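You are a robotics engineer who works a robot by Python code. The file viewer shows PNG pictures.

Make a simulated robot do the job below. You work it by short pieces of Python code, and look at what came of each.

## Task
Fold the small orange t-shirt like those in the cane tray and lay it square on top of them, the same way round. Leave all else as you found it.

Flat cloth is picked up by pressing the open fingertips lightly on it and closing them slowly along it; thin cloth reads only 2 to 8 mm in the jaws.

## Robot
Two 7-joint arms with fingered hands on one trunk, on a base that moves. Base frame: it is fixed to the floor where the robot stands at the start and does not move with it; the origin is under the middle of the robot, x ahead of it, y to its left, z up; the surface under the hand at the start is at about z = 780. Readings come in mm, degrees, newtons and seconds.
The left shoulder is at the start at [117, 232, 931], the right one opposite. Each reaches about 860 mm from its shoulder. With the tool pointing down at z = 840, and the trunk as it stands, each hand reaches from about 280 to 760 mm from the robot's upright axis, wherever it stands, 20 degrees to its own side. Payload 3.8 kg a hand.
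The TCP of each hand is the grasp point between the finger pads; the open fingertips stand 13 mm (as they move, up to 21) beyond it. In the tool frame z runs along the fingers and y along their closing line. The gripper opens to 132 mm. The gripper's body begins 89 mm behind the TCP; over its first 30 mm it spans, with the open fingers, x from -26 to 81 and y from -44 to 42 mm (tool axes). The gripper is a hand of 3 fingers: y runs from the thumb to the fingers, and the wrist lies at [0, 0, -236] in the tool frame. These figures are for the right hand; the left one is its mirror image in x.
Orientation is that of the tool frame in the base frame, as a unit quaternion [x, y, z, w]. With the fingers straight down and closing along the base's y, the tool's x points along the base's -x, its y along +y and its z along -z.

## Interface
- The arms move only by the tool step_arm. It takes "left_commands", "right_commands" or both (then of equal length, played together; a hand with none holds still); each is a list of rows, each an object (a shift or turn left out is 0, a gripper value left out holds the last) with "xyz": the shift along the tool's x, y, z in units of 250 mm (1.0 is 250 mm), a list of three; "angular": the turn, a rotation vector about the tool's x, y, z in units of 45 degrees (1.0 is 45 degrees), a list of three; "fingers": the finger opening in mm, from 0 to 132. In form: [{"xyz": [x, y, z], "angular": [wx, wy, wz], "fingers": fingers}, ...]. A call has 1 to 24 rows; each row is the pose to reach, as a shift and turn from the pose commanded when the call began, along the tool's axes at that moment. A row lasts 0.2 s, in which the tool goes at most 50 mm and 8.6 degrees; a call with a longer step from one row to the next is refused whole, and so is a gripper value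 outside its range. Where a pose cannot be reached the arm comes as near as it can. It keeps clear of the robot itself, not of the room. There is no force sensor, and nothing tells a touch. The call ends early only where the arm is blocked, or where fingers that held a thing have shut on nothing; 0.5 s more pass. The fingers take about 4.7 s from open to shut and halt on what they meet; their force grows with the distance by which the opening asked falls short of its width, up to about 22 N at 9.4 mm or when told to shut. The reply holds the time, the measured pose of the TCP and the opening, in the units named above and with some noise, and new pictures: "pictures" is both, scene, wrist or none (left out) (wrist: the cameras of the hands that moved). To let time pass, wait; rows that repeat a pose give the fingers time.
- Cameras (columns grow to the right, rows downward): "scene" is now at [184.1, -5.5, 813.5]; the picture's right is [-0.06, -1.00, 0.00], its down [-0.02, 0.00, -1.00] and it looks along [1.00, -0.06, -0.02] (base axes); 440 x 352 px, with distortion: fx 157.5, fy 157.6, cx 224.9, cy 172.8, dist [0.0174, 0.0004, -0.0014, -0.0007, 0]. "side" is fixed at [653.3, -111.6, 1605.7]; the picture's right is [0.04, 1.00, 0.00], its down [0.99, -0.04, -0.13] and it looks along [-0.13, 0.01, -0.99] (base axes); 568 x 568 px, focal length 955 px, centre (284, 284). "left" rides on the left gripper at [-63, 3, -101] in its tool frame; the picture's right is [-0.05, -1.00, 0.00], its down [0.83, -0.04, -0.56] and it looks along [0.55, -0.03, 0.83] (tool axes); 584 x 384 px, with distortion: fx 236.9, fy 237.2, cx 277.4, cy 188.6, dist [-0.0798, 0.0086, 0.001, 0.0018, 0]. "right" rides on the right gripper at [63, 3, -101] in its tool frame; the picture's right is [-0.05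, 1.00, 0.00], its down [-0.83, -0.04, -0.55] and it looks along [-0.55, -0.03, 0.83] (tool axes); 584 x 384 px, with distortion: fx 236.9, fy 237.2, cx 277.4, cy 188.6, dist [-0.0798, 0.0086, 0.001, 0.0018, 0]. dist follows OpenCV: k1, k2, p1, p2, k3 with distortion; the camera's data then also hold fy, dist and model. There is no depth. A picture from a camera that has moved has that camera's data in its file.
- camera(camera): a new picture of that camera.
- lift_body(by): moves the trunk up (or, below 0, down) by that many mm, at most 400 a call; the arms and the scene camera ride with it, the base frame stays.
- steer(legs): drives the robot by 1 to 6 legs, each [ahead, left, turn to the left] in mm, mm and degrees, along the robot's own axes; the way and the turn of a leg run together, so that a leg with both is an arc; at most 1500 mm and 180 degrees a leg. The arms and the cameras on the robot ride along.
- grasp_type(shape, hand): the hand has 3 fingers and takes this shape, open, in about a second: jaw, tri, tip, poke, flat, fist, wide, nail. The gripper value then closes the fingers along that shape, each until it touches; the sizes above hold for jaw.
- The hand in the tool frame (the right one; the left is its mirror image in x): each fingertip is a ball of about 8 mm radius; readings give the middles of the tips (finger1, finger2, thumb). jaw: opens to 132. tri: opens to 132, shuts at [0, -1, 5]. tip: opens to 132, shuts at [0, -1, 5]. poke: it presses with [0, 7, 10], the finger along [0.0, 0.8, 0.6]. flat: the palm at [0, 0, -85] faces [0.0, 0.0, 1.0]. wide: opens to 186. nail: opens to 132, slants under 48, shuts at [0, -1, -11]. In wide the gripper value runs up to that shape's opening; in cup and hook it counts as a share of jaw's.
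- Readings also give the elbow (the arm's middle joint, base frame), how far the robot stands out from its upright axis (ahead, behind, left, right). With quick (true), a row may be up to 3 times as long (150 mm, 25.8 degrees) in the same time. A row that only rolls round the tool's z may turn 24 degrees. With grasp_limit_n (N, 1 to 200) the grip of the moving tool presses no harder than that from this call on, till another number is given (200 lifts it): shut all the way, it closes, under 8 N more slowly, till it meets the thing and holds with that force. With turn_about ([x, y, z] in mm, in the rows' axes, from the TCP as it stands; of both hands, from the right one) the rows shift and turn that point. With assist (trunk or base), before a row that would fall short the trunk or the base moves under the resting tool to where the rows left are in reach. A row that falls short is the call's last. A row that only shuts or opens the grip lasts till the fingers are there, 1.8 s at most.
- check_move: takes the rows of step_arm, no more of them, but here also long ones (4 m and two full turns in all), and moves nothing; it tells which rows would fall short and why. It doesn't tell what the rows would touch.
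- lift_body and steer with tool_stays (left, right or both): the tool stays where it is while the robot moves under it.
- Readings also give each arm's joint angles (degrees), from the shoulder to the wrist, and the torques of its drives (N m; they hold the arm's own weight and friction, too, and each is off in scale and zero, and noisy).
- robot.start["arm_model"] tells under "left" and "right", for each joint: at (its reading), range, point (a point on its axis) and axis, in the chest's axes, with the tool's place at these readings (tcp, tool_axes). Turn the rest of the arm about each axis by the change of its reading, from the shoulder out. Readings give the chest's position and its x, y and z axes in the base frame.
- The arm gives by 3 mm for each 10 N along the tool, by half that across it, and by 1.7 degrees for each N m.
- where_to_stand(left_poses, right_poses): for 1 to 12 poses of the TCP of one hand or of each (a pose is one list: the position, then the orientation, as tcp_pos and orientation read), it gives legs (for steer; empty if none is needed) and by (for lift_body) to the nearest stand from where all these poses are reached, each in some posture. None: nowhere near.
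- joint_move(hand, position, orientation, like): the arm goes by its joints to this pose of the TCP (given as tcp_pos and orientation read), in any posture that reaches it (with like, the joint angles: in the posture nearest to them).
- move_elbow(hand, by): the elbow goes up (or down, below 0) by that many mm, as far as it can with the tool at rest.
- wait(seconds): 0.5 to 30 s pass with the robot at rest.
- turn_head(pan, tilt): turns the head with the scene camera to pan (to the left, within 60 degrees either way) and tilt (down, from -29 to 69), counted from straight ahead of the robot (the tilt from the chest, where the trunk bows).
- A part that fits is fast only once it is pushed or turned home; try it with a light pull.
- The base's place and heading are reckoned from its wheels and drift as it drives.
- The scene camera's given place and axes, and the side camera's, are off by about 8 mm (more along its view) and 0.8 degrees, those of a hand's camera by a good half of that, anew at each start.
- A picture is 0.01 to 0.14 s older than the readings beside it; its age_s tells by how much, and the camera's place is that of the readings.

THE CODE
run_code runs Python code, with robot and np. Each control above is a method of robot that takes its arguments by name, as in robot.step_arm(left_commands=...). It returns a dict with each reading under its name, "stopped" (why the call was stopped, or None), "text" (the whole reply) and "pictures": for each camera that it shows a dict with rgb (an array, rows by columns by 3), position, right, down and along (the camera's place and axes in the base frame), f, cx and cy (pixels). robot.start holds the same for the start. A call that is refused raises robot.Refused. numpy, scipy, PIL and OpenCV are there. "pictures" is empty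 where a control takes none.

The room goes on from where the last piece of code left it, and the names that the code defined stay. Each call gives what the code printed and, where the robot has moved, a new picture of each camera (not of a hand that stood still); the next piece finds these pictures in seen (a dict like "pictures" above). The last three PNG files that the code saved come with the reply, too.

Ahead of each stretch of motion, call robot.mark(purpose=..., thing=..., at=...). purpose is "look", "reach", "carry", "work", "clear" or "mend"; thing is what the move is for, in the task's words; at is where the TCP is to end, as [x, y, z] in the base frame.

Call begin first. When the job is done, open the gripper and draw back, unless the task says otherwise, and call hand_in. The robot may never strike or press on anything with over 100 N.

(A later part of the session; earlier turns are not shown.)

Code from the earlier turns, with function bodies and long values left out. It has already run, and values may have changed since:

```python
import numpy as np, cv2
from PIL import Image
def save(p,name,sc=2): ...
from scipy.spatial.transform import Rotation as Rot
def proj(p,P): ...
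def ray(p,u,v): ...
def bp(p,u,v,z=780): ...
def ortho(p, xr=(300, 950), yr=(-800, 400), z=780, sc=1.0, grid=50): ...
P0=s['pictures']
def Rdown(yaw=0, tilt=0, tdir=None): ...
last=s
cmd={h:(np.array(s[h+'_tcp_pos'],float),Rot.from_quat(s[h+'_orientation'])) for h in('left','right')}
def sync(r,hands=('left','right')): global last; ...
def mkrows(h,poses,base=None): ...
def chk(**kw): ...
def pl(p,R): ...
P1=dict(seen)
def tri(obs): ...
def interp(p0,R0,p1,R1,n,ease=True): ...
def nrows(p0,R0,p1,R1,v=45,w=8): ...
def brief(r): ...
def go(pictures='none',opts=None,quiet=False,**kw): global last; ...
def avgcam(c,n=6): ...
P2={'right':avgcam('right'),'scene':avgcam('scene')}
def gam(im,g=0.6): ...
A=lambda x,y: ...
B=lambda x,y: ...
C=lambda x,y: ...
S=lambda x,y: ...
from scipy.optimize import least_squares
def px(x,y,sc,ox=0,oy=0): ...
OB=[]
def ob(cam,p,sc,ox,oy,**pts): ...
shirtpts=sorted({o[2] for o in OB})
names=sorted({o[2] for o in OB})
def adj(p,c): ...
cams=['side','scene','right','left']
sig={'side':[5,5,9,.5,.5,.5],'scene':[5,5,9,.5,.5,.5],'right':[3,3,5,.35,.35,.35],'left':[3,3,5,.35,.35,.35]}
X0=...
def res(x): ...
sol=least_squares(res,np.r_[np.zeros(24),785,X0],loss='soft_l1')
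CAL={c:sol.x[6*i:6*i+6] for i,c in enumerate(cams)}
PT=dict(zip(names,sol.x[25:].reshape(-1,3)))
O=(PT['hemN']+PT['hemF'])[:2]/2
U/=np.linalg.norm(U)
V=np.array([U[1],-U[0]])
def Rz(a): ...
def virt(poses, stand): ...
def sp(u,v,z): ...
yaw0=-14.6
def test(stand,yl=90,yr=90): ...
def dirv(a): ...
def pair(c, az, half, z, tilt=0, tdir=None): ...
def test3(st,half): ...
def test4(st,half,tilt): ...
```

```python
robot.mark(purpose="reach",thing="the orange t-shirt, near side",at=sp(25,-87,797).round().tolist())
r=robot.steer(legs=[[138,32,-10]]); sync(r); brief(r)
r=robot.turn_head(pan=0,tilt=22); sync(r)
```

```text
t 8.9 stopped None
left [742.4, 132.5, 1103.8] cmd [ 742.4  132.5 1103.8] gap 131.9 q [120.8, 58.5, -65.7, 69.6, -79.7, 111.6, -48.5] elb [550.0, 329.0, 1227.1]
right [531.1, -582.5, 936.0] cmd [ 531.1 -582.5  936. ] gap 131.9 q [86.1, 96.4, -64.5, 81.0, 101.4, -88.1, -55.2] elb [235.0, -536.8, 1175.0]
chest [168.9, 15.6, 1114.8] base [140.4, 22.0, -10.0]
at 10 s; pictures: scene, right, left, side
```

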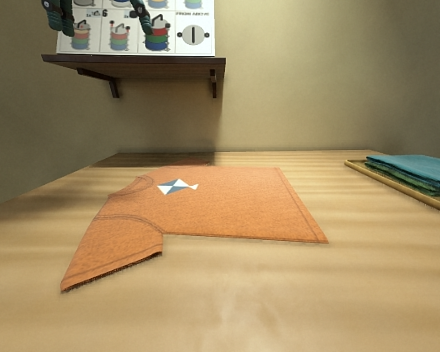

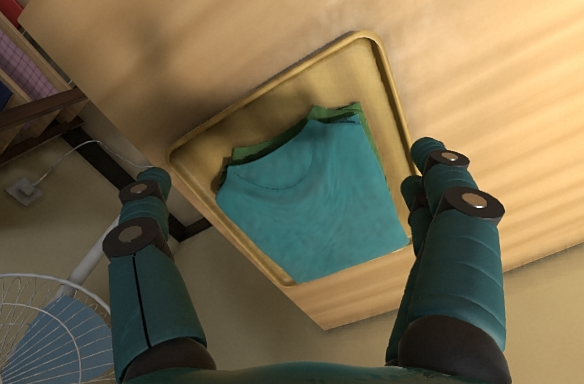

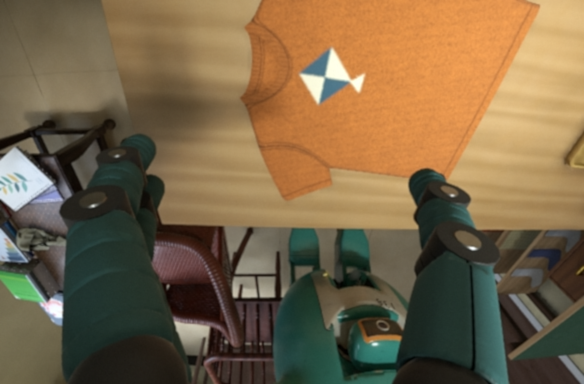

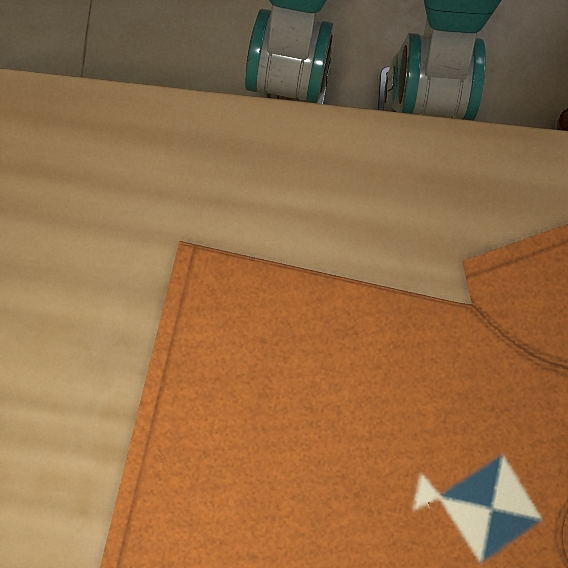

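```python
P3={k:avgcam(k,4) for k in('left','right','scene')}
def overlay(p,c,pts,sc=2,crop=None):
    q=adj(p,CAL[c]); im=np.array(Image.fromarray(p['rgb']).resize((p['rgb'].shape[1]*sc,p['rgb'].shape[0]*sc),Image.LANCZOS))
    for X in pts:
        uv=proj(q,X)
        if np.all(np.isfinite(uv)): cv2.drawMarker(im,tuple(int(v) for v in((uv+.5)*sc)),(255,0,0),cv2.MARKER_CROSS,8,1)
    if crop: im=im[crop[1]*sc:crop[3]*sc,crop[0]*sc:crop[2]*sc]
    return im
Image.fromarray(overlay(P3['left'],'left',PT.values(),4,(220,0,560,220))).save('a.png')
Image.fromarray(overlay(P3['right'],'right',PT.values(),5,(190,70,430,300))).save('b.png')
Image.fromarray(overlay(P3['scene'],'scene',PT.values(),3)).save('c.png')
```

```text
at 10 s; pictures: a.png, b.png, c.png
```

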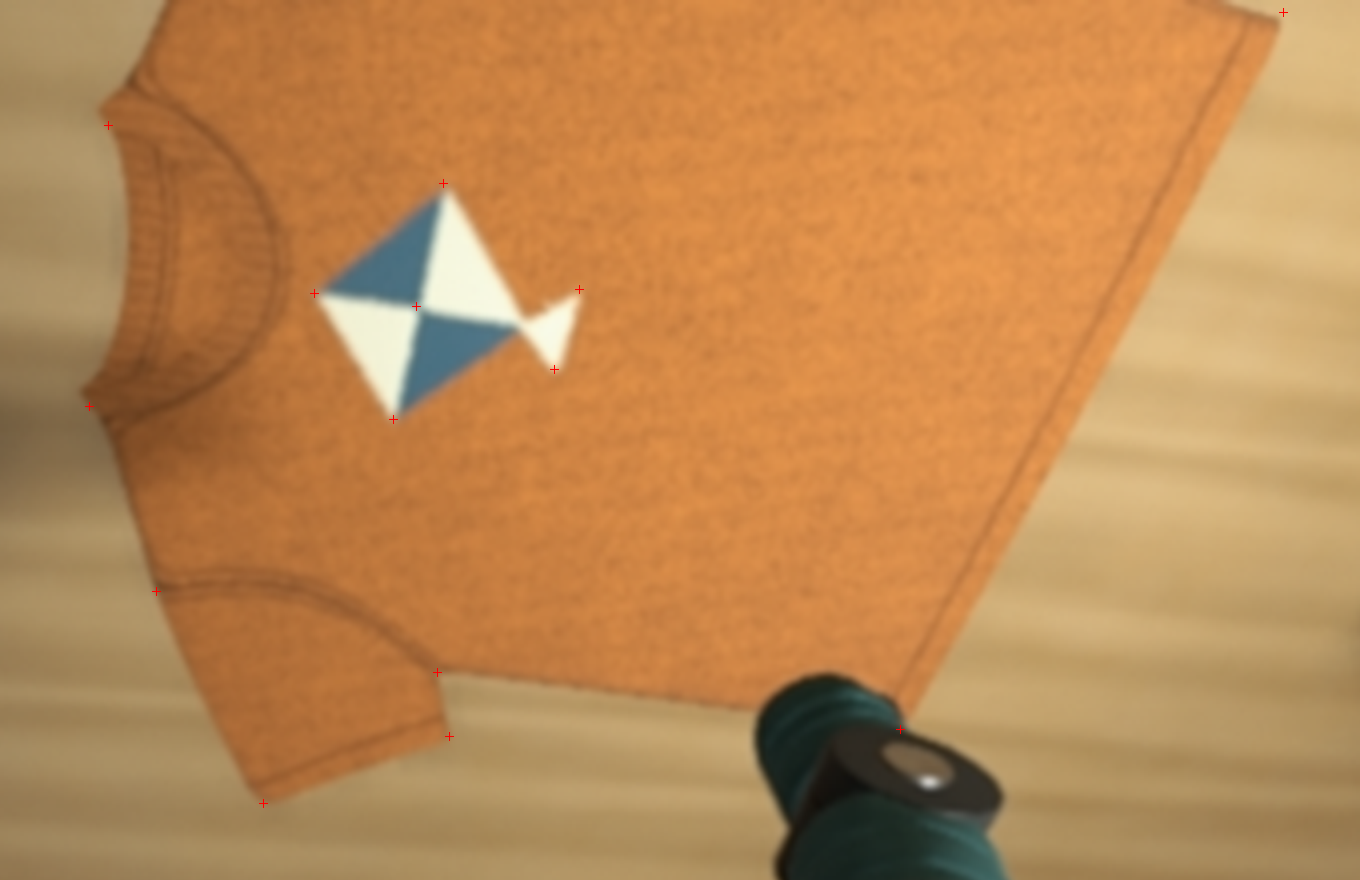

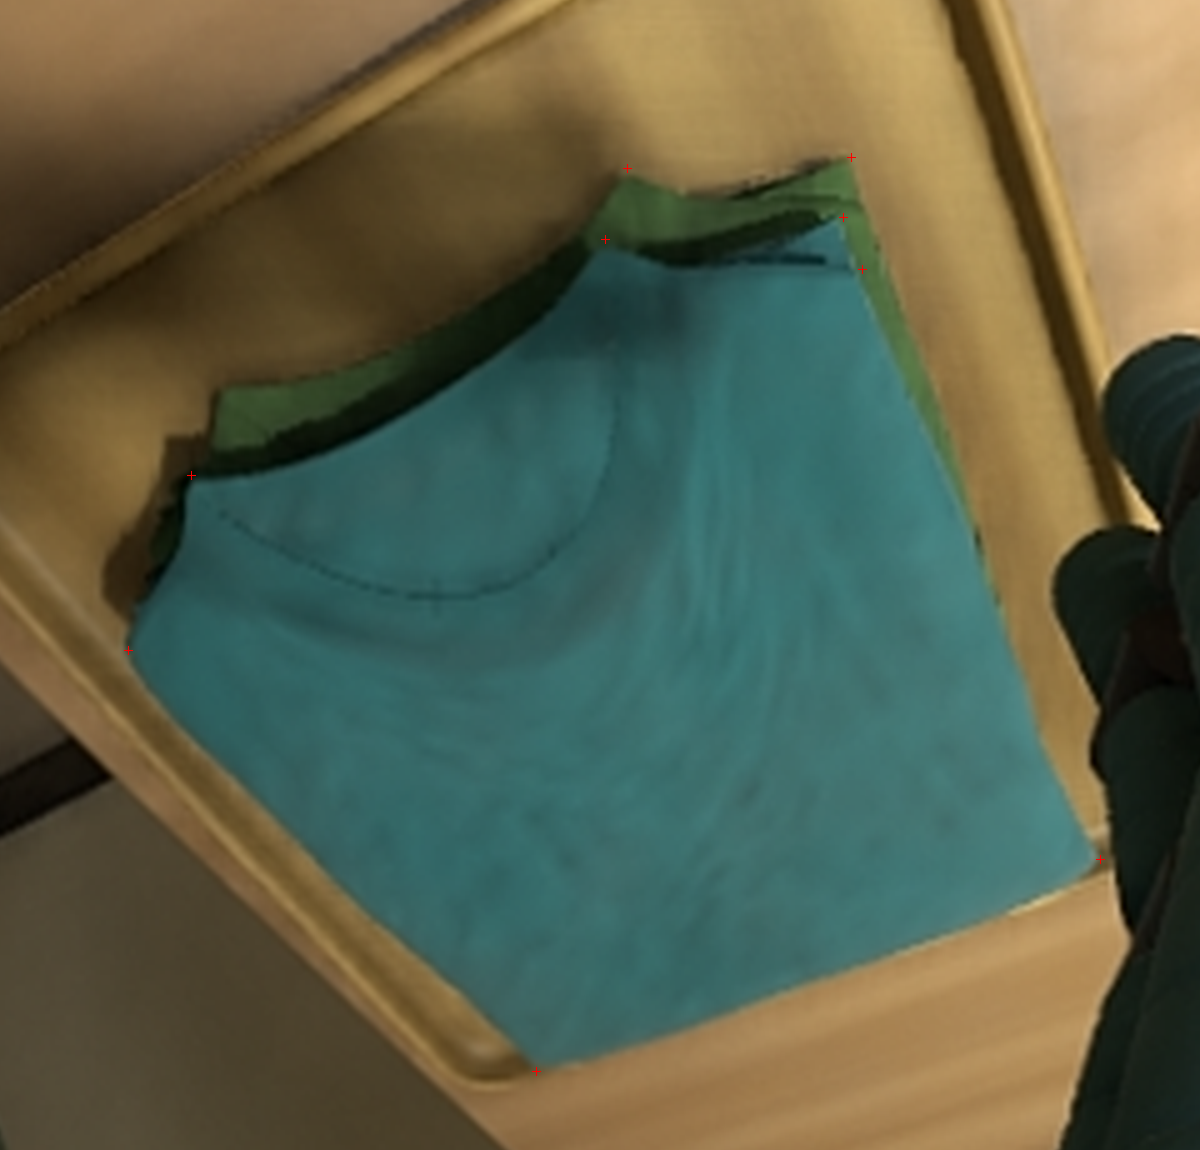

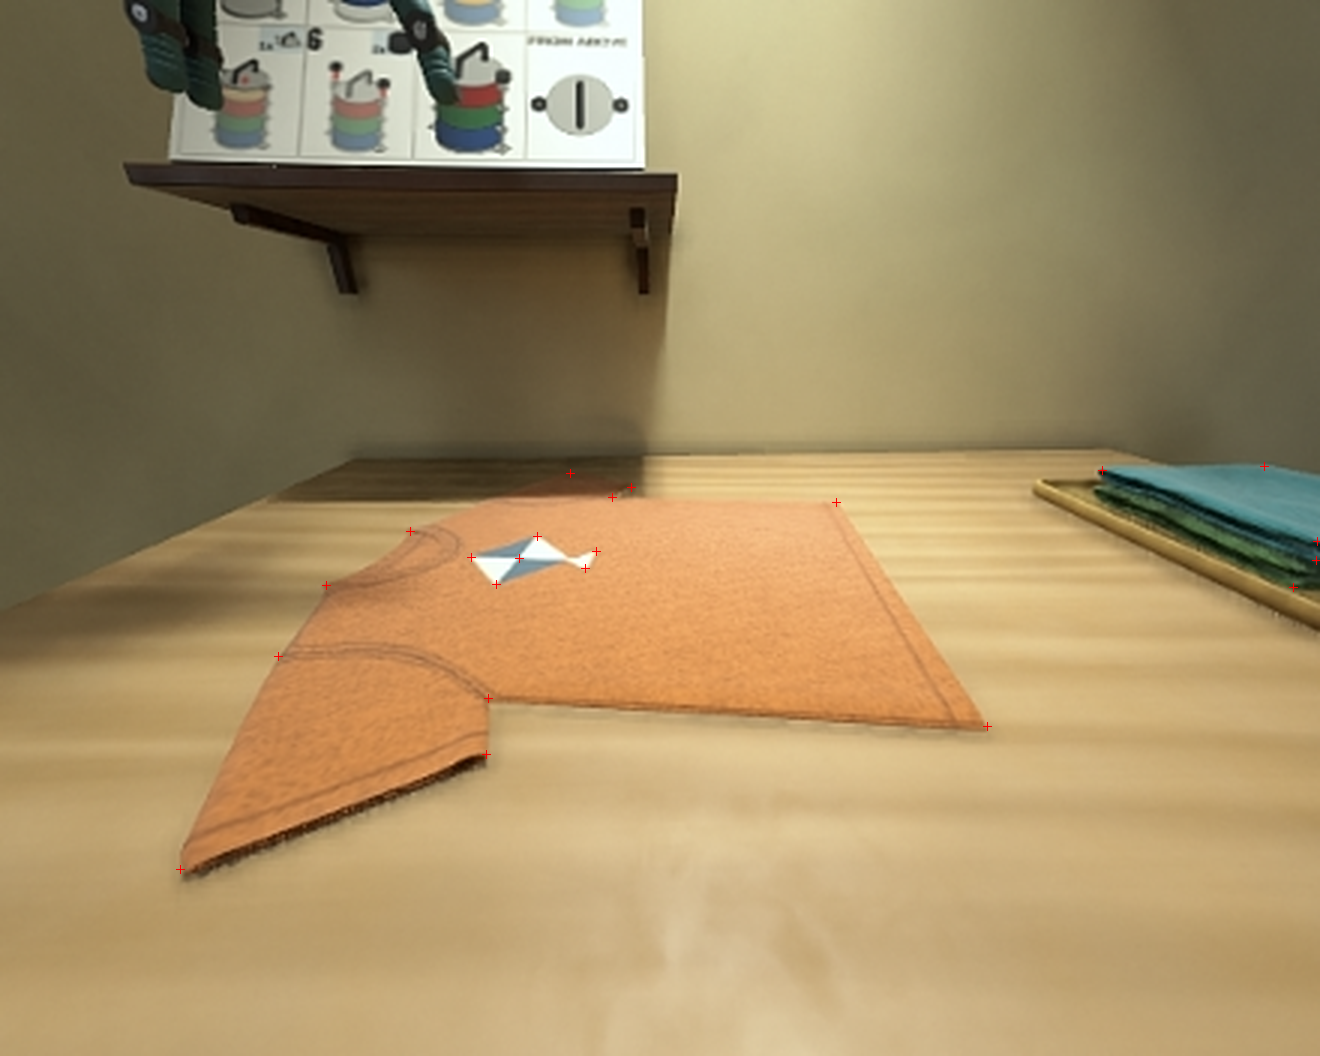

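```python
yaw0=np.degrees(np.arctan2(V[1],V[0])); Ra=Rdown(yaw0+90)
G=48
tl,tr=sp(394,-87,822),sp(24,-87,822)
def withf(path,f0,f1):
    n=len(path); return [(p,R,f0+(f1-f0)*(i+1)/n) for i,(p,R) in enumerate(path)]
n=18
pL=withf(interp(*cmd['left'],tl,Ra,n),132,G); pR=withf(interp(*cmd['right'],tr,Ra,n),132,G)
t=chk(left=pL,right=pR); print(t)
if 'every row' in t:
    robot.mark(purpose="reach",thing="the orange t-shirt, near side at shoulder and hem",at=sp(24,-87,800).round().tolist())
    r=go(left=pL,right=pR); print(r['left_fingertips'],r['right_fingertips'],r['left_joint torques'],r['right_joint torques'])
```

```text
every row is in reach
left fingertips at the last pose, as now bent (base frame): [[608.0, 189.0, 817.0], [602.0, 166.0, 817.0], [749.0, 140.0, 818.0]]
right fingertips at the last pose, as now bent (base frame): [[508.0, -192.0, 817.0], [514.0, -169.0, 817.0], [655.0, -218.0, 818.0]]
t 14.3 stopped None
left [676.9, 158.6, 821.9] cmd [676.9 159.1 822. ] gap 47.9 q [100.2, 69.3, -85.6, 103.1, -88.9, 74.0, 51.4] elb [532.1, 407.1, 1140.1]
right [582.4, -199.1, 822.1] cmd [ 583.5 -199.   822. ] gap 47.9 q [92.1, 57.0, -71.0, 107.2, 83.2, -85.6, -105.2] elb [410.9, -441.0, 1085.9]
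chest [169.9, 15.6, 1114.4] base [140.6, 22.1, -10.0]
["left joints allow a turn about the tool's z of: [220.0, -120.0]", "right joints allow a turn about the tool's z of: [280.0, -60.0]"]
[[-11.9, 30.9, 4.4], [11.9, 31.3, 5.3], [-0.5, -33.2, 3.9]] [[12.2, 31.1, 4.9], [-11.5, 30.4, 5.2], [-0.2, -33.7, 3.7]] [10.36, 4.67, 7.72, 0.73, -0.23, -0.16, -0.02] [14.4, 4.62, 6.36, 0.27, 0.02, 0.05, 0.01]
at 14 s; pictures: scene, right, left, side
```

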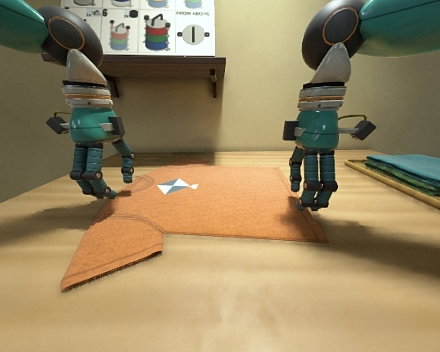

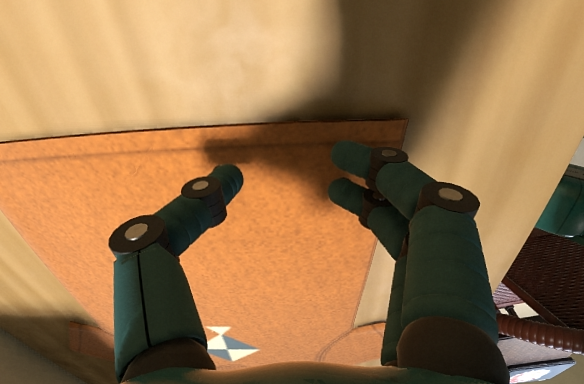

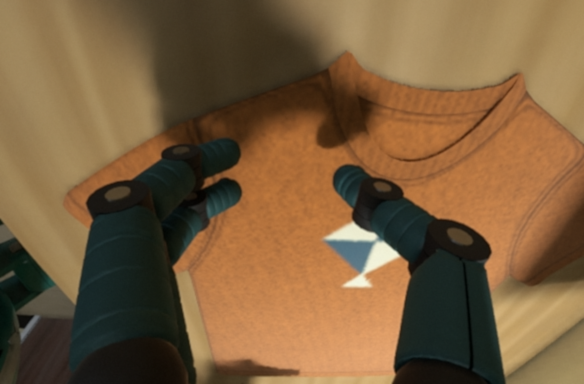

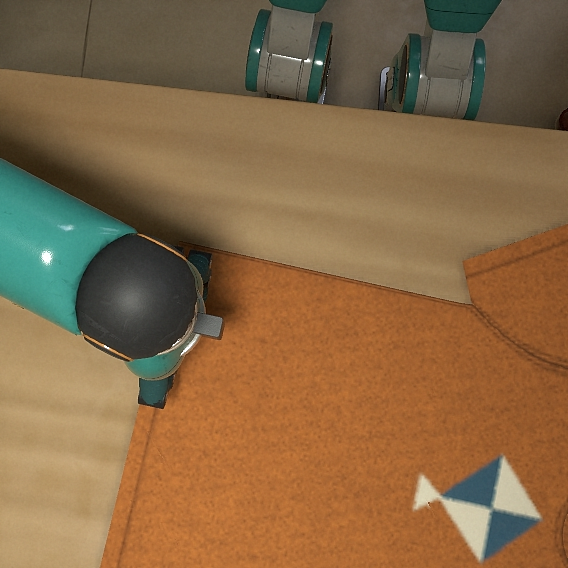

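```python
P4={k:avgcam(k,4) for k in('left','right')}
PT['colN']=sp(447,-53,783);PT['colF']=sp(447,54,783)
def tipsW(h,r=None):
    r=r or last
    return Rot.from_quat(r[h+'_orientation']).apply(np.array(r[h+'_fingertips']))+np.array(r[h+'_tcp_pos'])
for h,n in(('left','a'),('right','b')):
    T=tipsW(h); T2=T.copy(); T2[:,2]=783
    p=dict(P4[h]); p['rgb']=gam(p['rgb'],0.7)
    Image.fromarray(overlay(p,h,list(PT.values())+list(T)+list(T2),3,(50,30,560,384))).save(n+'.png')
```

```text
at 14 s; pictures: a.png, b.png
```

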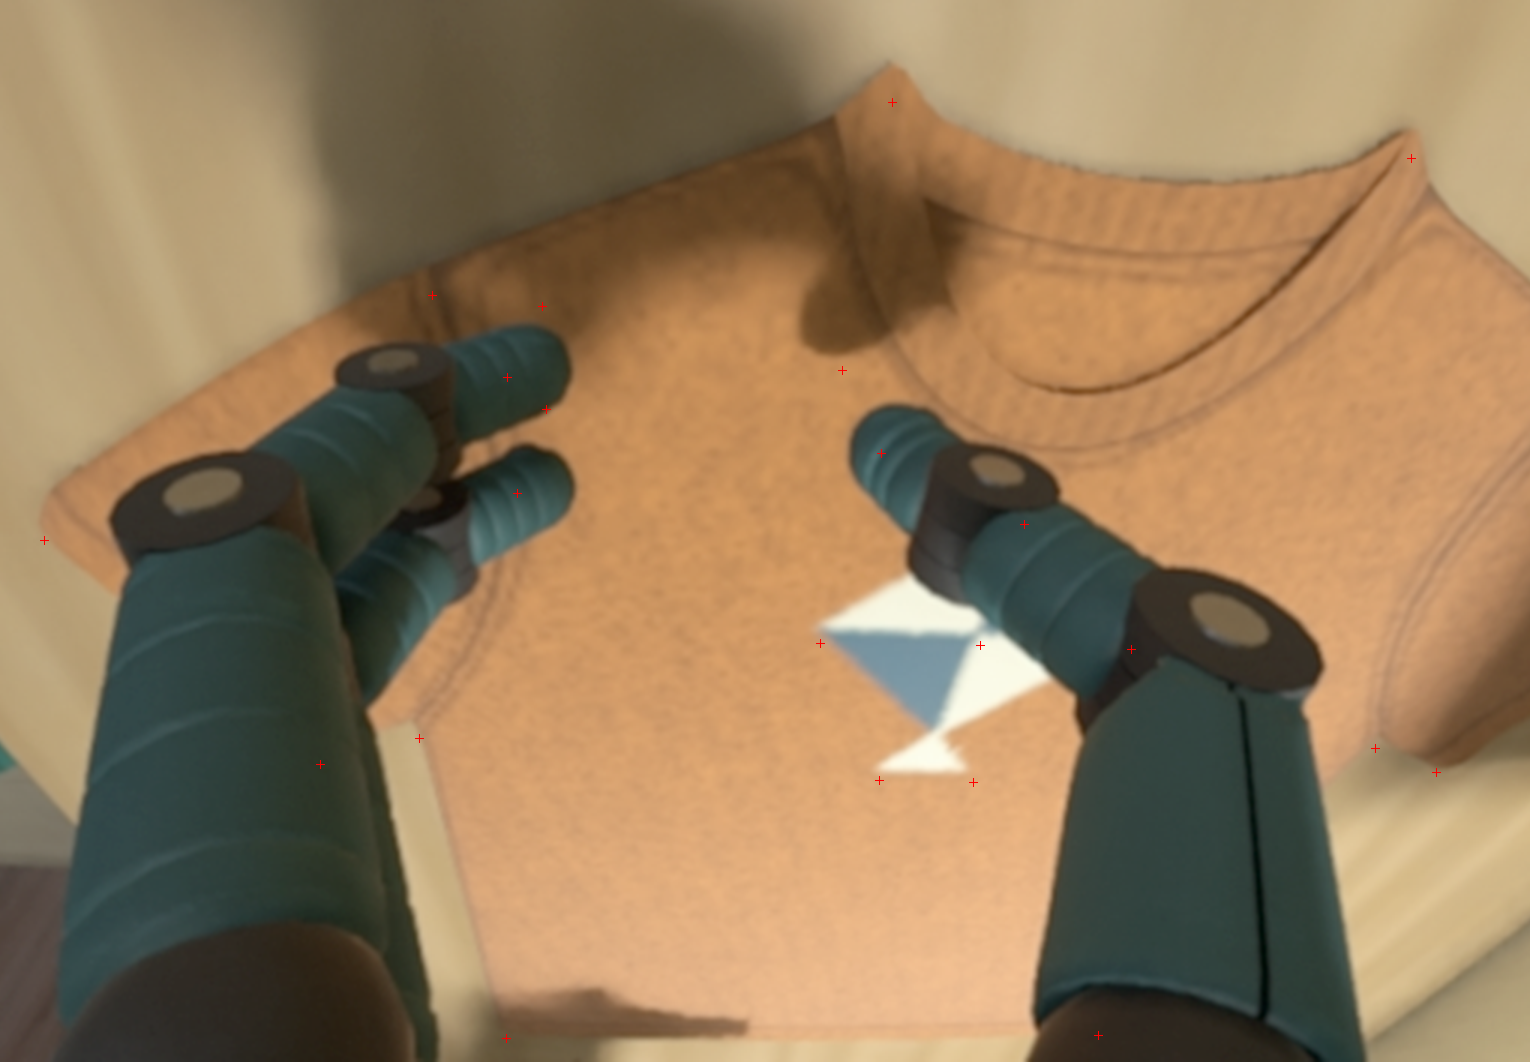

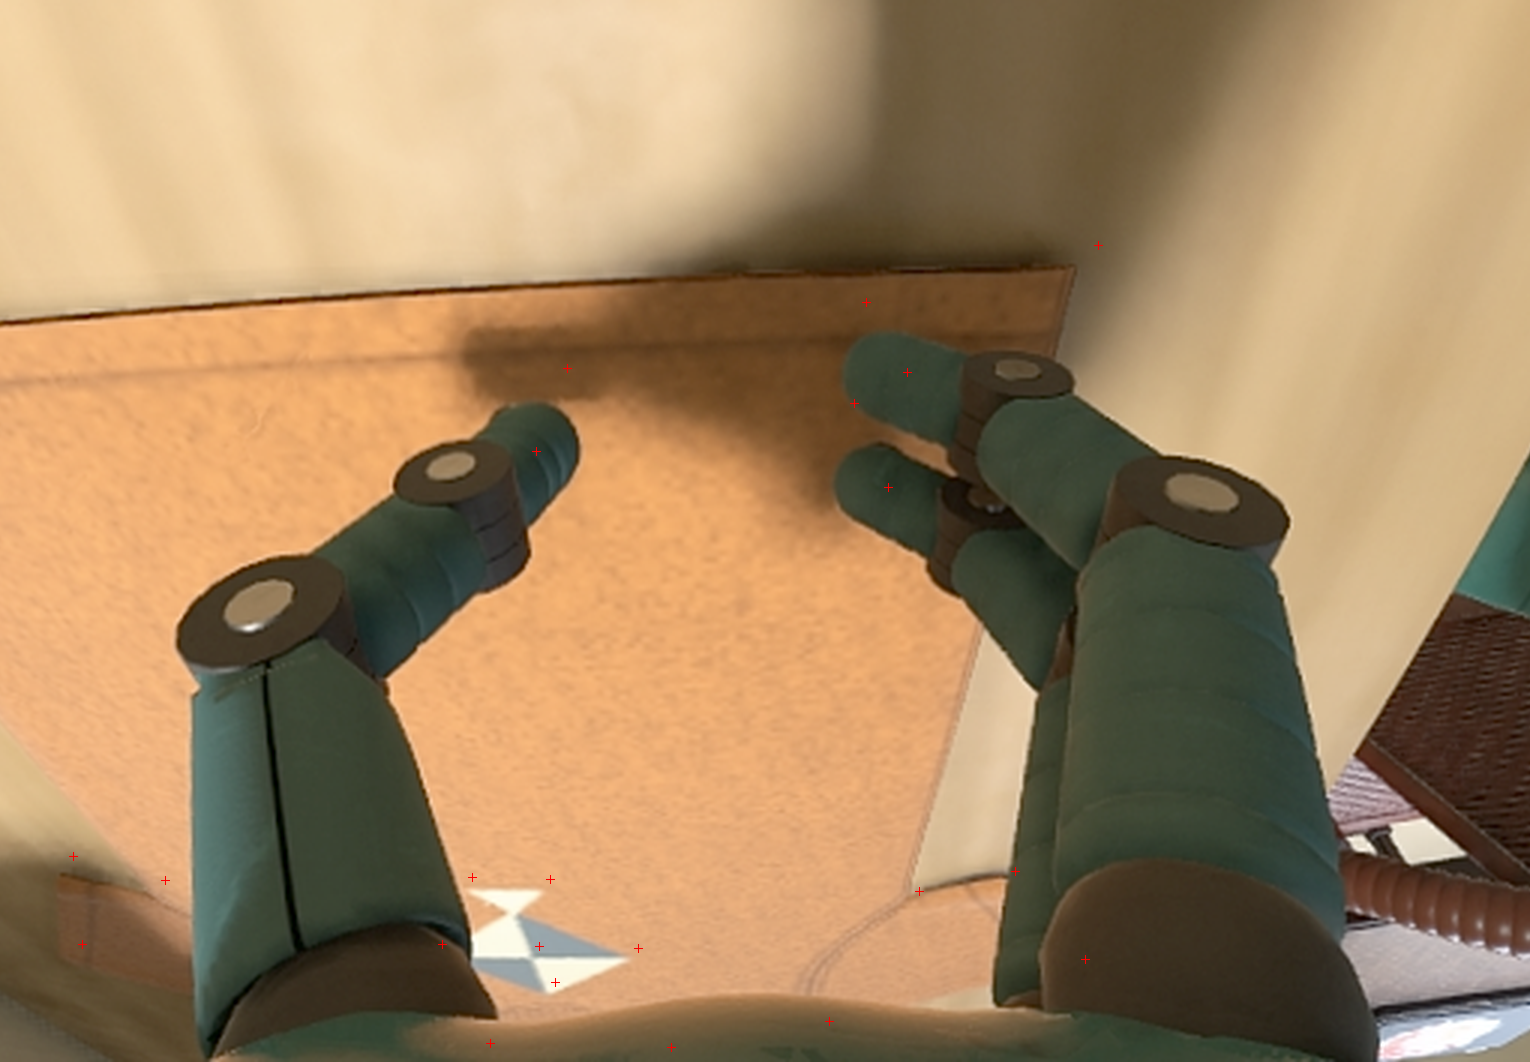

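```python
OB0=list(OB)
OB=list(OB0)
ob('left',P3['left'],4,220,0,kN=(397,421),kF=(446,186),kC=(421,311),kT=(316,293),tN=(557,374),tF=(582,292),colN=(80,392),colF=(97,108),slN1=(260,805),slN2=(451,738),pitN=(437,668),hemF=(1281,19),shN=(156,590))
n3=len(OB)
ob('left',P4['left'],3,50,30,kN=(816,627),kC=(980,633),tN=(873,770),tF=(970,771),colN=(893,62),colF=(1413,126),shN=(420,268),pitN=(418,721),pitF=(1380,730),slF2=(1450,765),hemN=(505,1035),slN1=(38,515))
n4=len(OB)
ob('right',P4['right'],3,50,30,hemN=(1074,266),tN=(545,890),tF=(467,889),kN=(632,958),kC=(531,957),kT=(550,994),pitN=(914,893),slF2=(57,874),slF1=(62,962))
n5=len(OB)
grp=[0]*len(OB0)+[1]*(n3-len(OB0))+[2]*(n4-n3)+[3]*(n5-n4)
tipobs={'left':[(532,362),(538,481),(890,447)],'right':[(881,372),(872,481),(540,443)]}
def shift(p,d):
    q=dict(p); R=Rot.from_rotvec(np.radians(d[3:6])); q['position']=np.asarray(p['position'])+d[:3]
    for k in('right','down','along'): q[k]=R.apply(p[k])
    return q
def res2(x):
    C={c:x[6*i:6*i+6] for i,c in enumerate(cams)}; zs=x[24]; D=np.r_[np.zeros(6),x[25:43]].reshape(4,6); X=x[43:].reshape(-1,3); r=[]
    for c in cams: r+=list(C[c]/sig[c])
    for g,(c,p,k,uv) in zip(grp,OB): r+=list((proj(shift(adj(p,C[c]),D[g]),X[names.index(k)])-uv)/(0.7 if k in shirtpts else 1.2))
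    for n in shirtpts: r.append((X[names.index(n),2]-zs)/1.0)
    r.append((zs-784)/5)
    for n in('bcL','bcR','bsL','bsR','bfL','bfR'): r.append((X[names.index(n),2]-zs-37)/4)
    for g in(1,2,3): r+=list(D[g]/[4,4,3,.4,.4,.5])
    for h in tipobs:
        T=tipsW(h)[:3]
        T=T[[0,1,2]]
        for Tt,uv in zip(T,tipobs[h]): r+=list((proj(adj(P4[h],C[h]),Tt)-px(*uv,3,50,30))/4)
    return np.array(r)
sol2=least_squares(res2,np.r_[sol.x[:25],np.zeros(18),sol.x[25:]],loss='soft_l1')
x=sol2.x
print({c:x[6*i:6*i+6].round(2) for i,c in enumerate(cams)},x[24],sol2.cost)
print(x[25:43].reshape(3,6).round(2))
PT2=dict(zip(names,x[43:].reshape(-1,3)))
print(np.round(res2(x)[24+2*len(OB0):24+2*len(OB)].reshape(-1,2),1).tolist(), res2(x)[-12:].round(1))
O2=(PT2['hemN']+PT2['hemF'])[:2]/2; U2=(PT2['kT'][:2]-O2);U2/=np.linalg.norm(U2);V2=np.array([U2[1],-U2[0]])
for n in shirtpts: print(n,round((PT2[n][:2]-O2)@U2),round((PT2[n][:2]-O2)@V2),end='; ')
print()
for h,g in(('left',1),('right',2)):
    d=x[25:43].reshape(3,6)[g]; c=adj(P4[h],x[6*cams.index(h):][:6])['position']
    T=Rot.from_rotvec(np.radians(d[3:])).apply(tipsW(h)-c)+c+d[:3]
    print(h,[(round((t[:2]-O2)@U2,1),round((t[:2]-O2)@V2,1),round(t[2]-8-x[24],1)) for t in T])
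```

```text
{'side': array([-1.06, -0.51, -2.91, -0.1 , -0.05, -0.27]), 'scene': array([-0.05,  5.9 ,  7.64, -0.13, -0.43,  0.28]), 'right': array([-2.96,  0.93, -5.5 ,  0.  , -0.74, -0.71]), 'left': array([-4.4 ,  3.48, -2.28,  0.71,  0.08,  0.12])} 784.8771745742346 36.80814701433479
[[-0.23  1.58  0.48 -0.11 -0.03  0.19]
 [ 2.98 -2.45  2.64  0.26  0.17 -0.13]
 [ 0.29 -0.65  0.05 -0.11  0.99  0.04]]
[[-0.7, -0.2], [0.1, 0.0], [-0.3, -0.9], [0.4, 0.6], [-0.2, -0.4], [-0.4, 0.1], [-0.1, -0.2], [0.6, 0.1], [0.6, -0.5], [-0.5, -0.3], [0.1, 1.6], [0.3, -0.1], [-0.1, 1.0], [-0.0, 0.2], [-0.8, -0.3], [1.1, -0.2], [0.3, 0.0], [-0.1, -0.0], [0.1, -0.0], [0.9, -0.2], [-1.3, 0.2], [0.3, 0.6], [-0.2, -0.4], [-0.3, -0.7], [-0.2, 0.7], [0.2, -0.3], [0.0, 0.1], [-0.4, -0.1], [0.2, -0.2], [0.7, 0.4], [-0.3, -0.4], [-2.2, 0.7], [0.1, 0.0], [0.5, 0.0]] [-0.5  0.2 -0.4 -0.   0.5 -0.4  1.  -0.2  0.3  0.1 -0.9  0.4]
colF 448 55; colN 449 -51; hemF -1 166; hemN 1 -166; kC 311 1; kF 311 47; kN 311 -46; kT 354 0; pitF 263 164; pitN 262 -166; shN 407 -141; slF1 342 265; slF2 245 206; slN1 338 -258; slN2 246 -202; tF 246 17; tN 247 -16; 
left [(np.float64(402.1), np.float64(-112.9), np.float64(27.1)), (np.float64(378.3), np.float64(-113.5), np.float64(26.0)), (np.float64(390.3), np.float64(-48.9), np.float64(27.5))]
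right [(np.float64(7.8), np.float64(-120.0), np.float64(24.6)), (np.float64(31.5), np.float64(-119.3), np.float64(24.0)), (np.float64(20.3), np.float64(-55.2), np.float64(24.7))]
at 14 s; pictures: none, as the robot has not moved
```

```python
CAL={c:x[6*i:6*i+6] for i,c in enumerate(cams)}
def rd(r=None):
    r=r or last
    for h in('left','right'):
        print(h,'dz',round(r[h+'_tcp_pos'][2]-cmd[h][0][2],1),'z',r[h+'_tcp_pos'][2],'gap',r[h+'_finger_gap'],'tips',r[h+'_fingertips'],'tq',r[h+'_joint torques'])
tl,tr=sp(398,-92,793),sp(27,-87,795)
r=go(left=interp(*cmd['left'],tl,Ra,5),right=interp(*cmd['right'],tr,Ra,5),quiet=True); rd()
```

```text
left dz 0.5 z 793.5 gap 48.2 tips [[-12.0, 31.7, 4.8], [11.8, 32.5, 4.4], [-0.5, -33.2, 3.9]] tq [10.52, 4.29, 8.28, -0.1, -0.23, -0.14, -0.12]
right dz 2.3 z 797.3 gap 47.6 tips [[11.8, 31.4, 5.0], [-12.8, 32.1, 5.0], [-0.2, -33.7, 3.7]] tq [12.01, 4.34, 4.71, 0.23, -0.11, 0.51, -0.05]
at 16 s; pictures: scene, right, left, side
```

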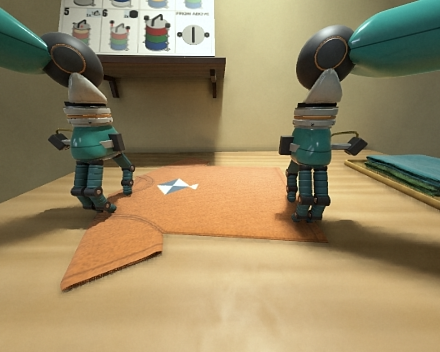

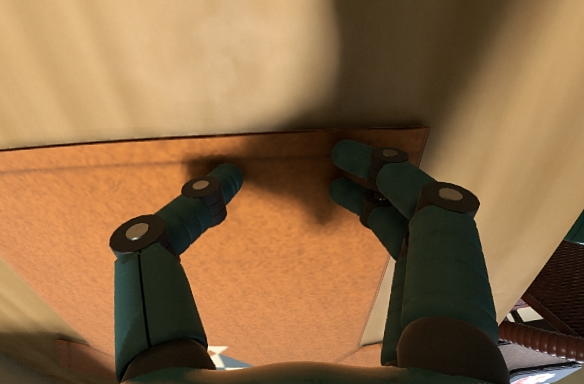

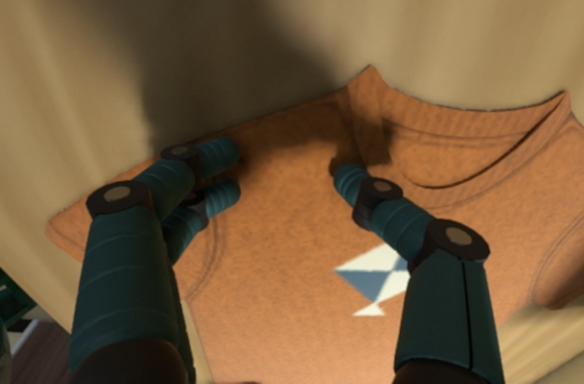

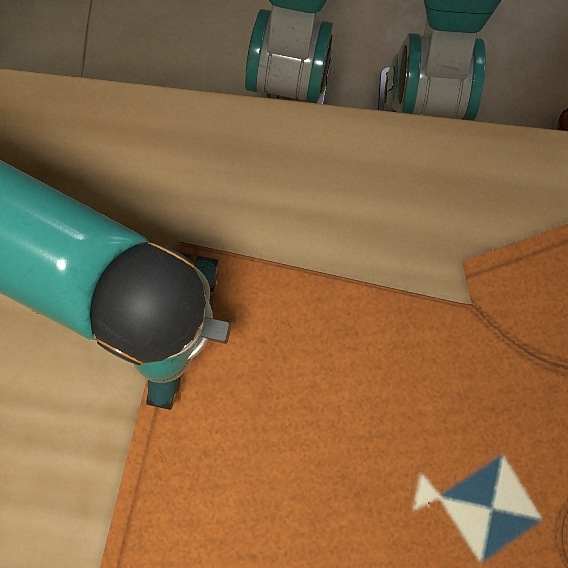

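```python
tl=sp(398,-92,790.5)
r=go(left=[(tl,Ra)],quiet=True); rd()
```

```text
left dz 1.2 z 791.7 gap 48.2 tips [[-12.4, 30.8, 4.6], [12.7, 30.8, 5.9], [-0.5, -33.2, 3.9]] tq [9.33, 3.95, 7.26, -0.23, -0.16, -0.03, -0.12]
right dz 2.2 z 797.2 gap 48.2 tips [[11.8, 31.4, 5.0], [-12.8, 32.1, 5.0], [-0.2, -33.7, 3.7]] tq [12.25, 3.95, 4.61, 0.34, -0.09, 0.3, 0.0]
at 16 s; pictures: scene, side
```

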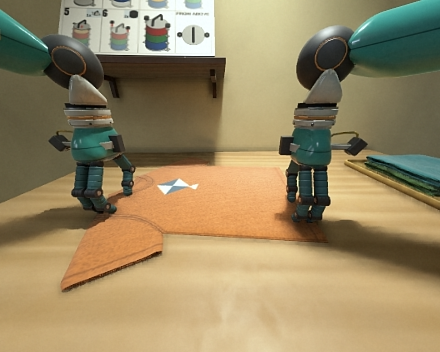

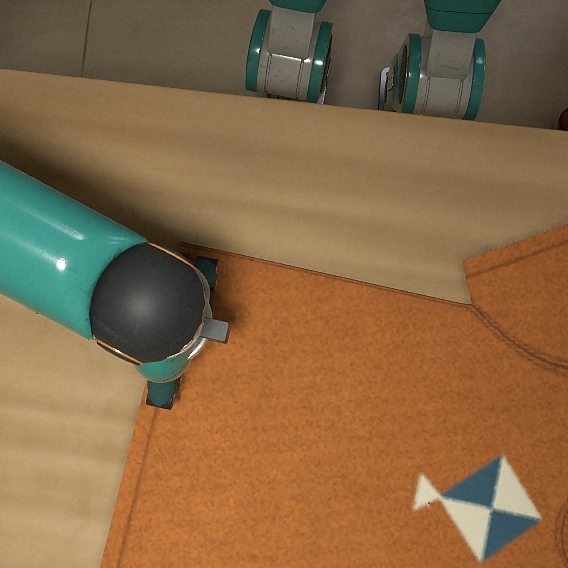

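```python
robot.mark(purpose="reach",thing="the orange t-shirt, pinch on the near fold line",at=tr.round().tolist())
tl=sp(398,-92,789.8)
gs=list(np.linspace(44,0,12))+[0]
r=go(left=[(tl,Ra,g) for g in gs],right=[(tr,Ra,g) for g in gs],quiet=True); rd(); print(r['time'])
```

```text
left dz 0.8 z 790.6 gap 8.7 tips [[-11.9, 9.7, 4.1], [12.2, 9.4, 3.2], [-0.5, -6.9, 1.6]] tq [9.84, 4.91, 6.96, -0.07, -0.18, 0.15, -0.06]
right dz 1.0 z 796.0 gap 7.8 tips [[12.0, 8.0, 3.3], [-12.1, 7.4, 2.5], [0.1, -6.1, 1.1]] tq [13.6, 4.91, 5.1, 0.47, 0.01, -0.17, -0.02]
19.4
at 19 s; pictures: scene, right, left, side
```

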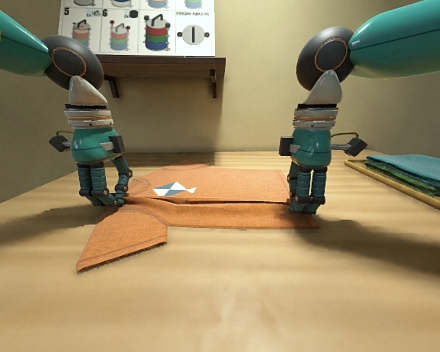

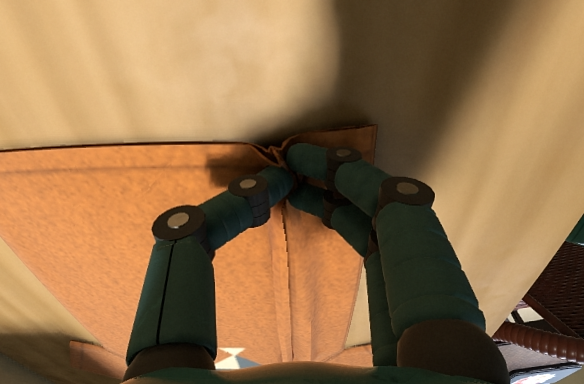

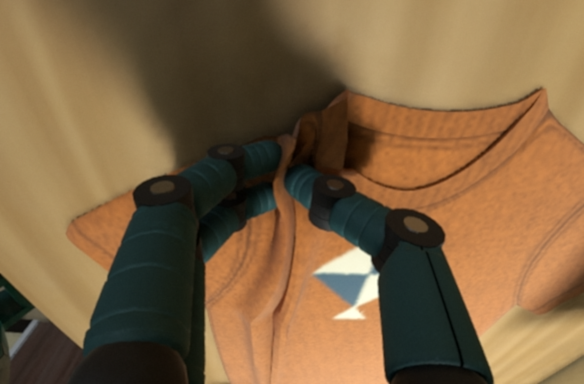

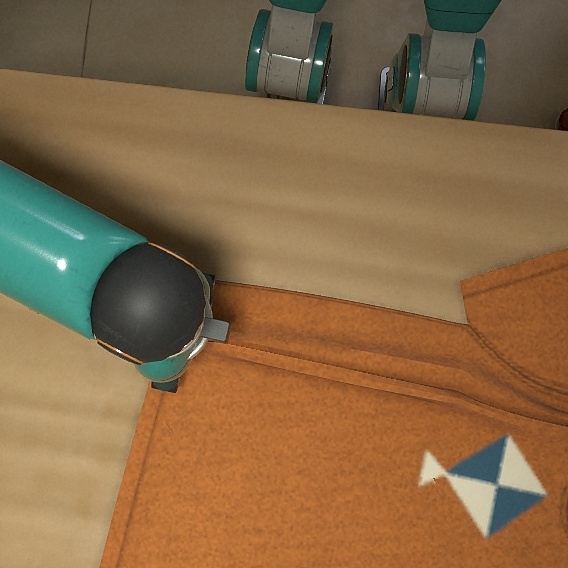

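```python
P5={k:avgcam(k,5) for k in('left','right','scene')}
save(gam(P5['right']['rgb'][105:235,190:390],0.55),'a.png',7)
save(gam(P5['left']['rgb'][70:260,190:420],0.55),'b.png',6)
save(gam(P5['scene']['rgb'][150:285,60:340],0.8),'c.png',5)
```

```text
at 19 s; pictures: a.png, b.png, c.png
```

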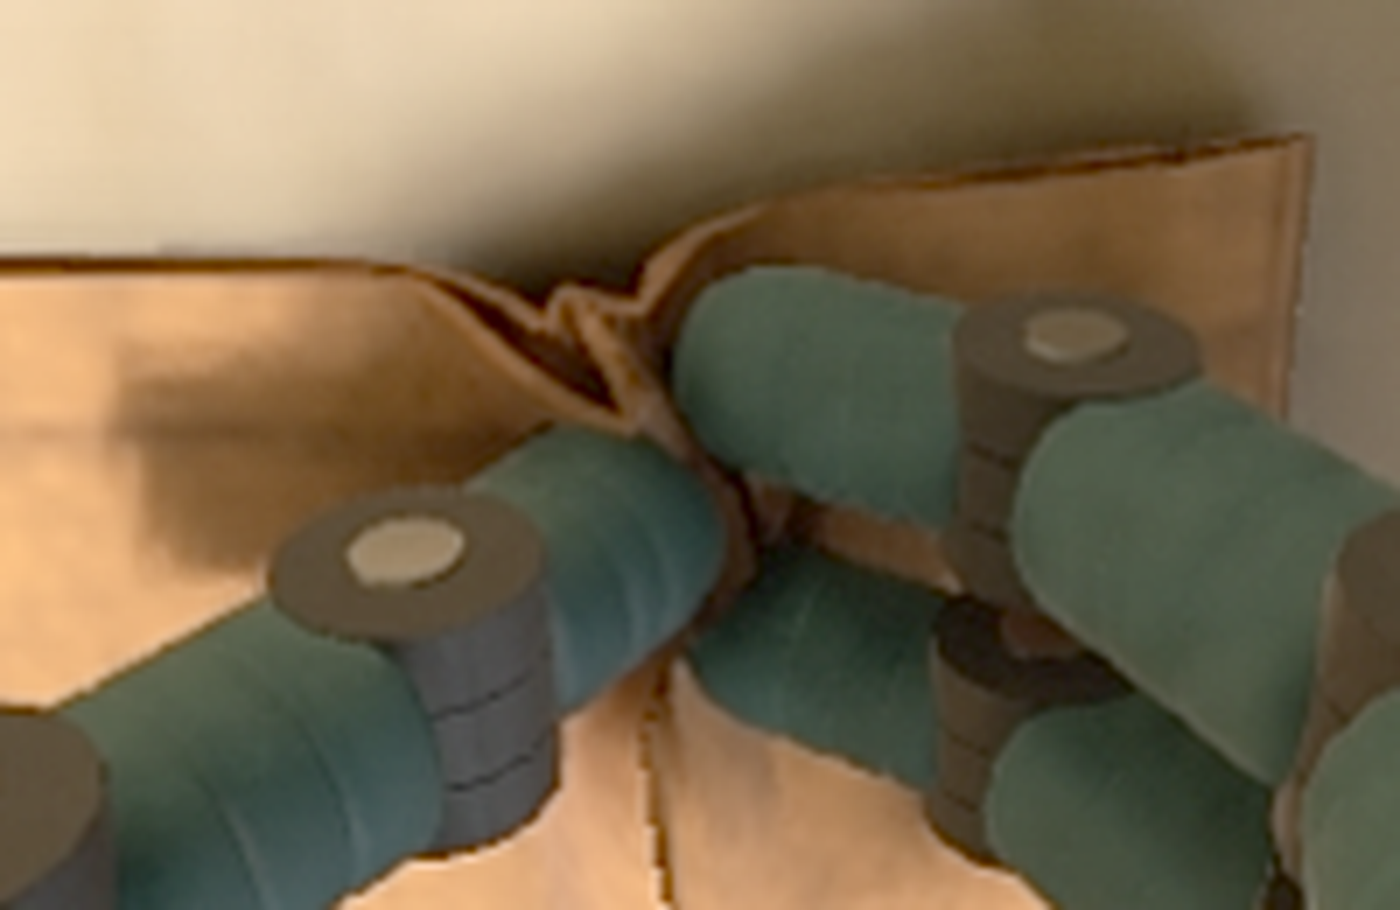

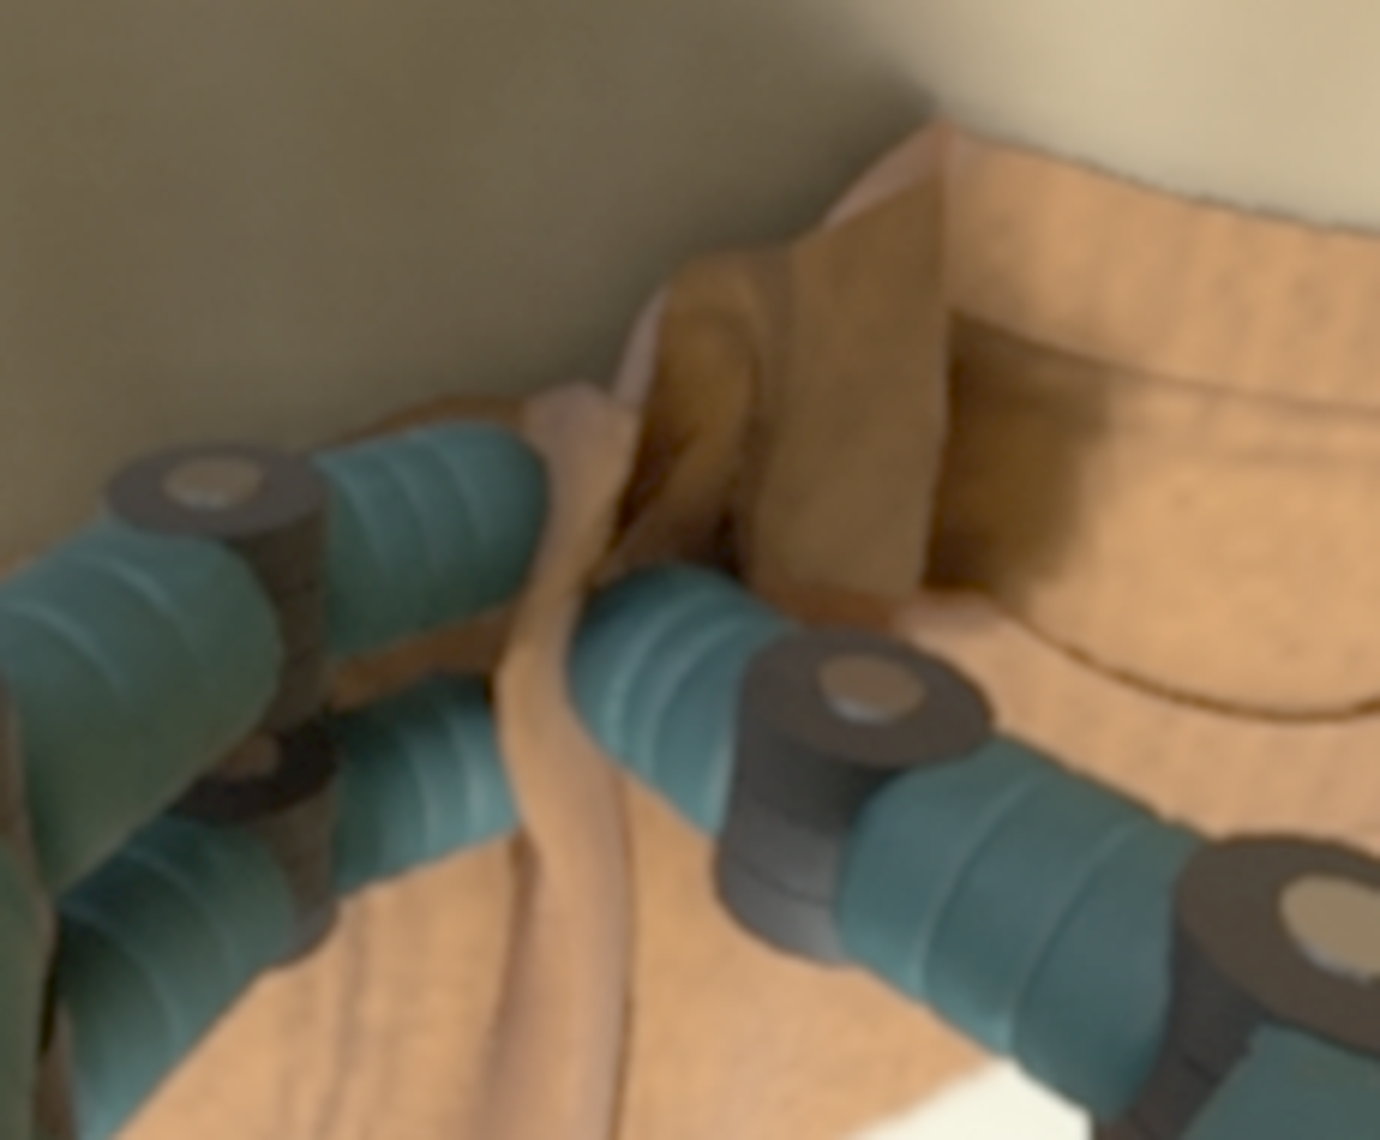

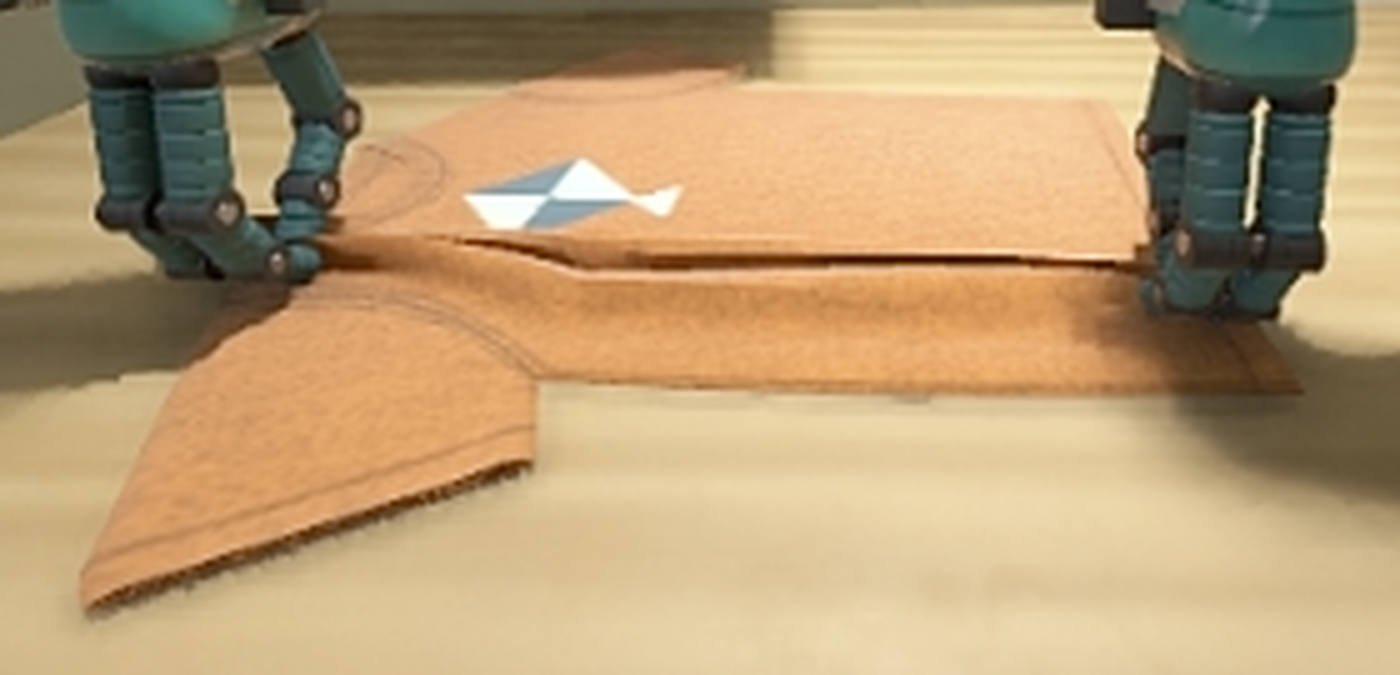

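```python
robot.mark(purpose="work",thing="the orange t-shirt, fold the near side under",at=sp(27,-170,800).round().tolist())
tl0,tr0=tl.copy(),tr.copy()
U3=np.r_[U,0];V3=np.r_[V,0];Z3=np.array([0,0,1.])
def both(seq):
    # seq: (dv,dz,spread)
    return dict(left=[(tl0+dv*V3+dz*Z3+sx/2*U3,Ra) for dv,dz,sx in seq],right=[(tr0+dv*V3+dz*Z3-sx/2*U3,Ra) for dv,dz,sx in seq])
seq=[(0,6,0),(2,16,0),(6,30,1),(11,46,2),(17,62,2),(22,75,2)]
r=go(**both(seq),quiet=True); rd()
P6={k:avgcam(k,4) for k in('left','right','scene')}
save(gam(P6['right']['rgb'][60:300,130:450],0.55),'a.png',4)
save(gam(P6['left']['rgb'][60:300,130:450],0.55),'b.png',4)
save(gam(P6['scene']['rgb'][120:285,60:340],0.8),'c.png',5)
```

```text
left dz -0.1 z 864.7 gap 7.6 tips [[-11.9, 9.7, 4.1], [12.3, 9.6, 3.6], [-0.3, -6.8, 1.6]] tq [10.66, 3.72, 7.65, -0.88, -0.13, 0.27, 0.02]
right dz -0.1 z 869.9 gap 3.6 tips [[12.2, 7.2, 4.2], [-12.2, 7.3, 4.1], [0.6, -4.7, 2.2]] tq [15.89, 4.39, 6.57, -0.28, 0.05, -0.25, -0.07]
at 21 s; pictures: scene, right, left, side, a.png, b.png, c.png
```

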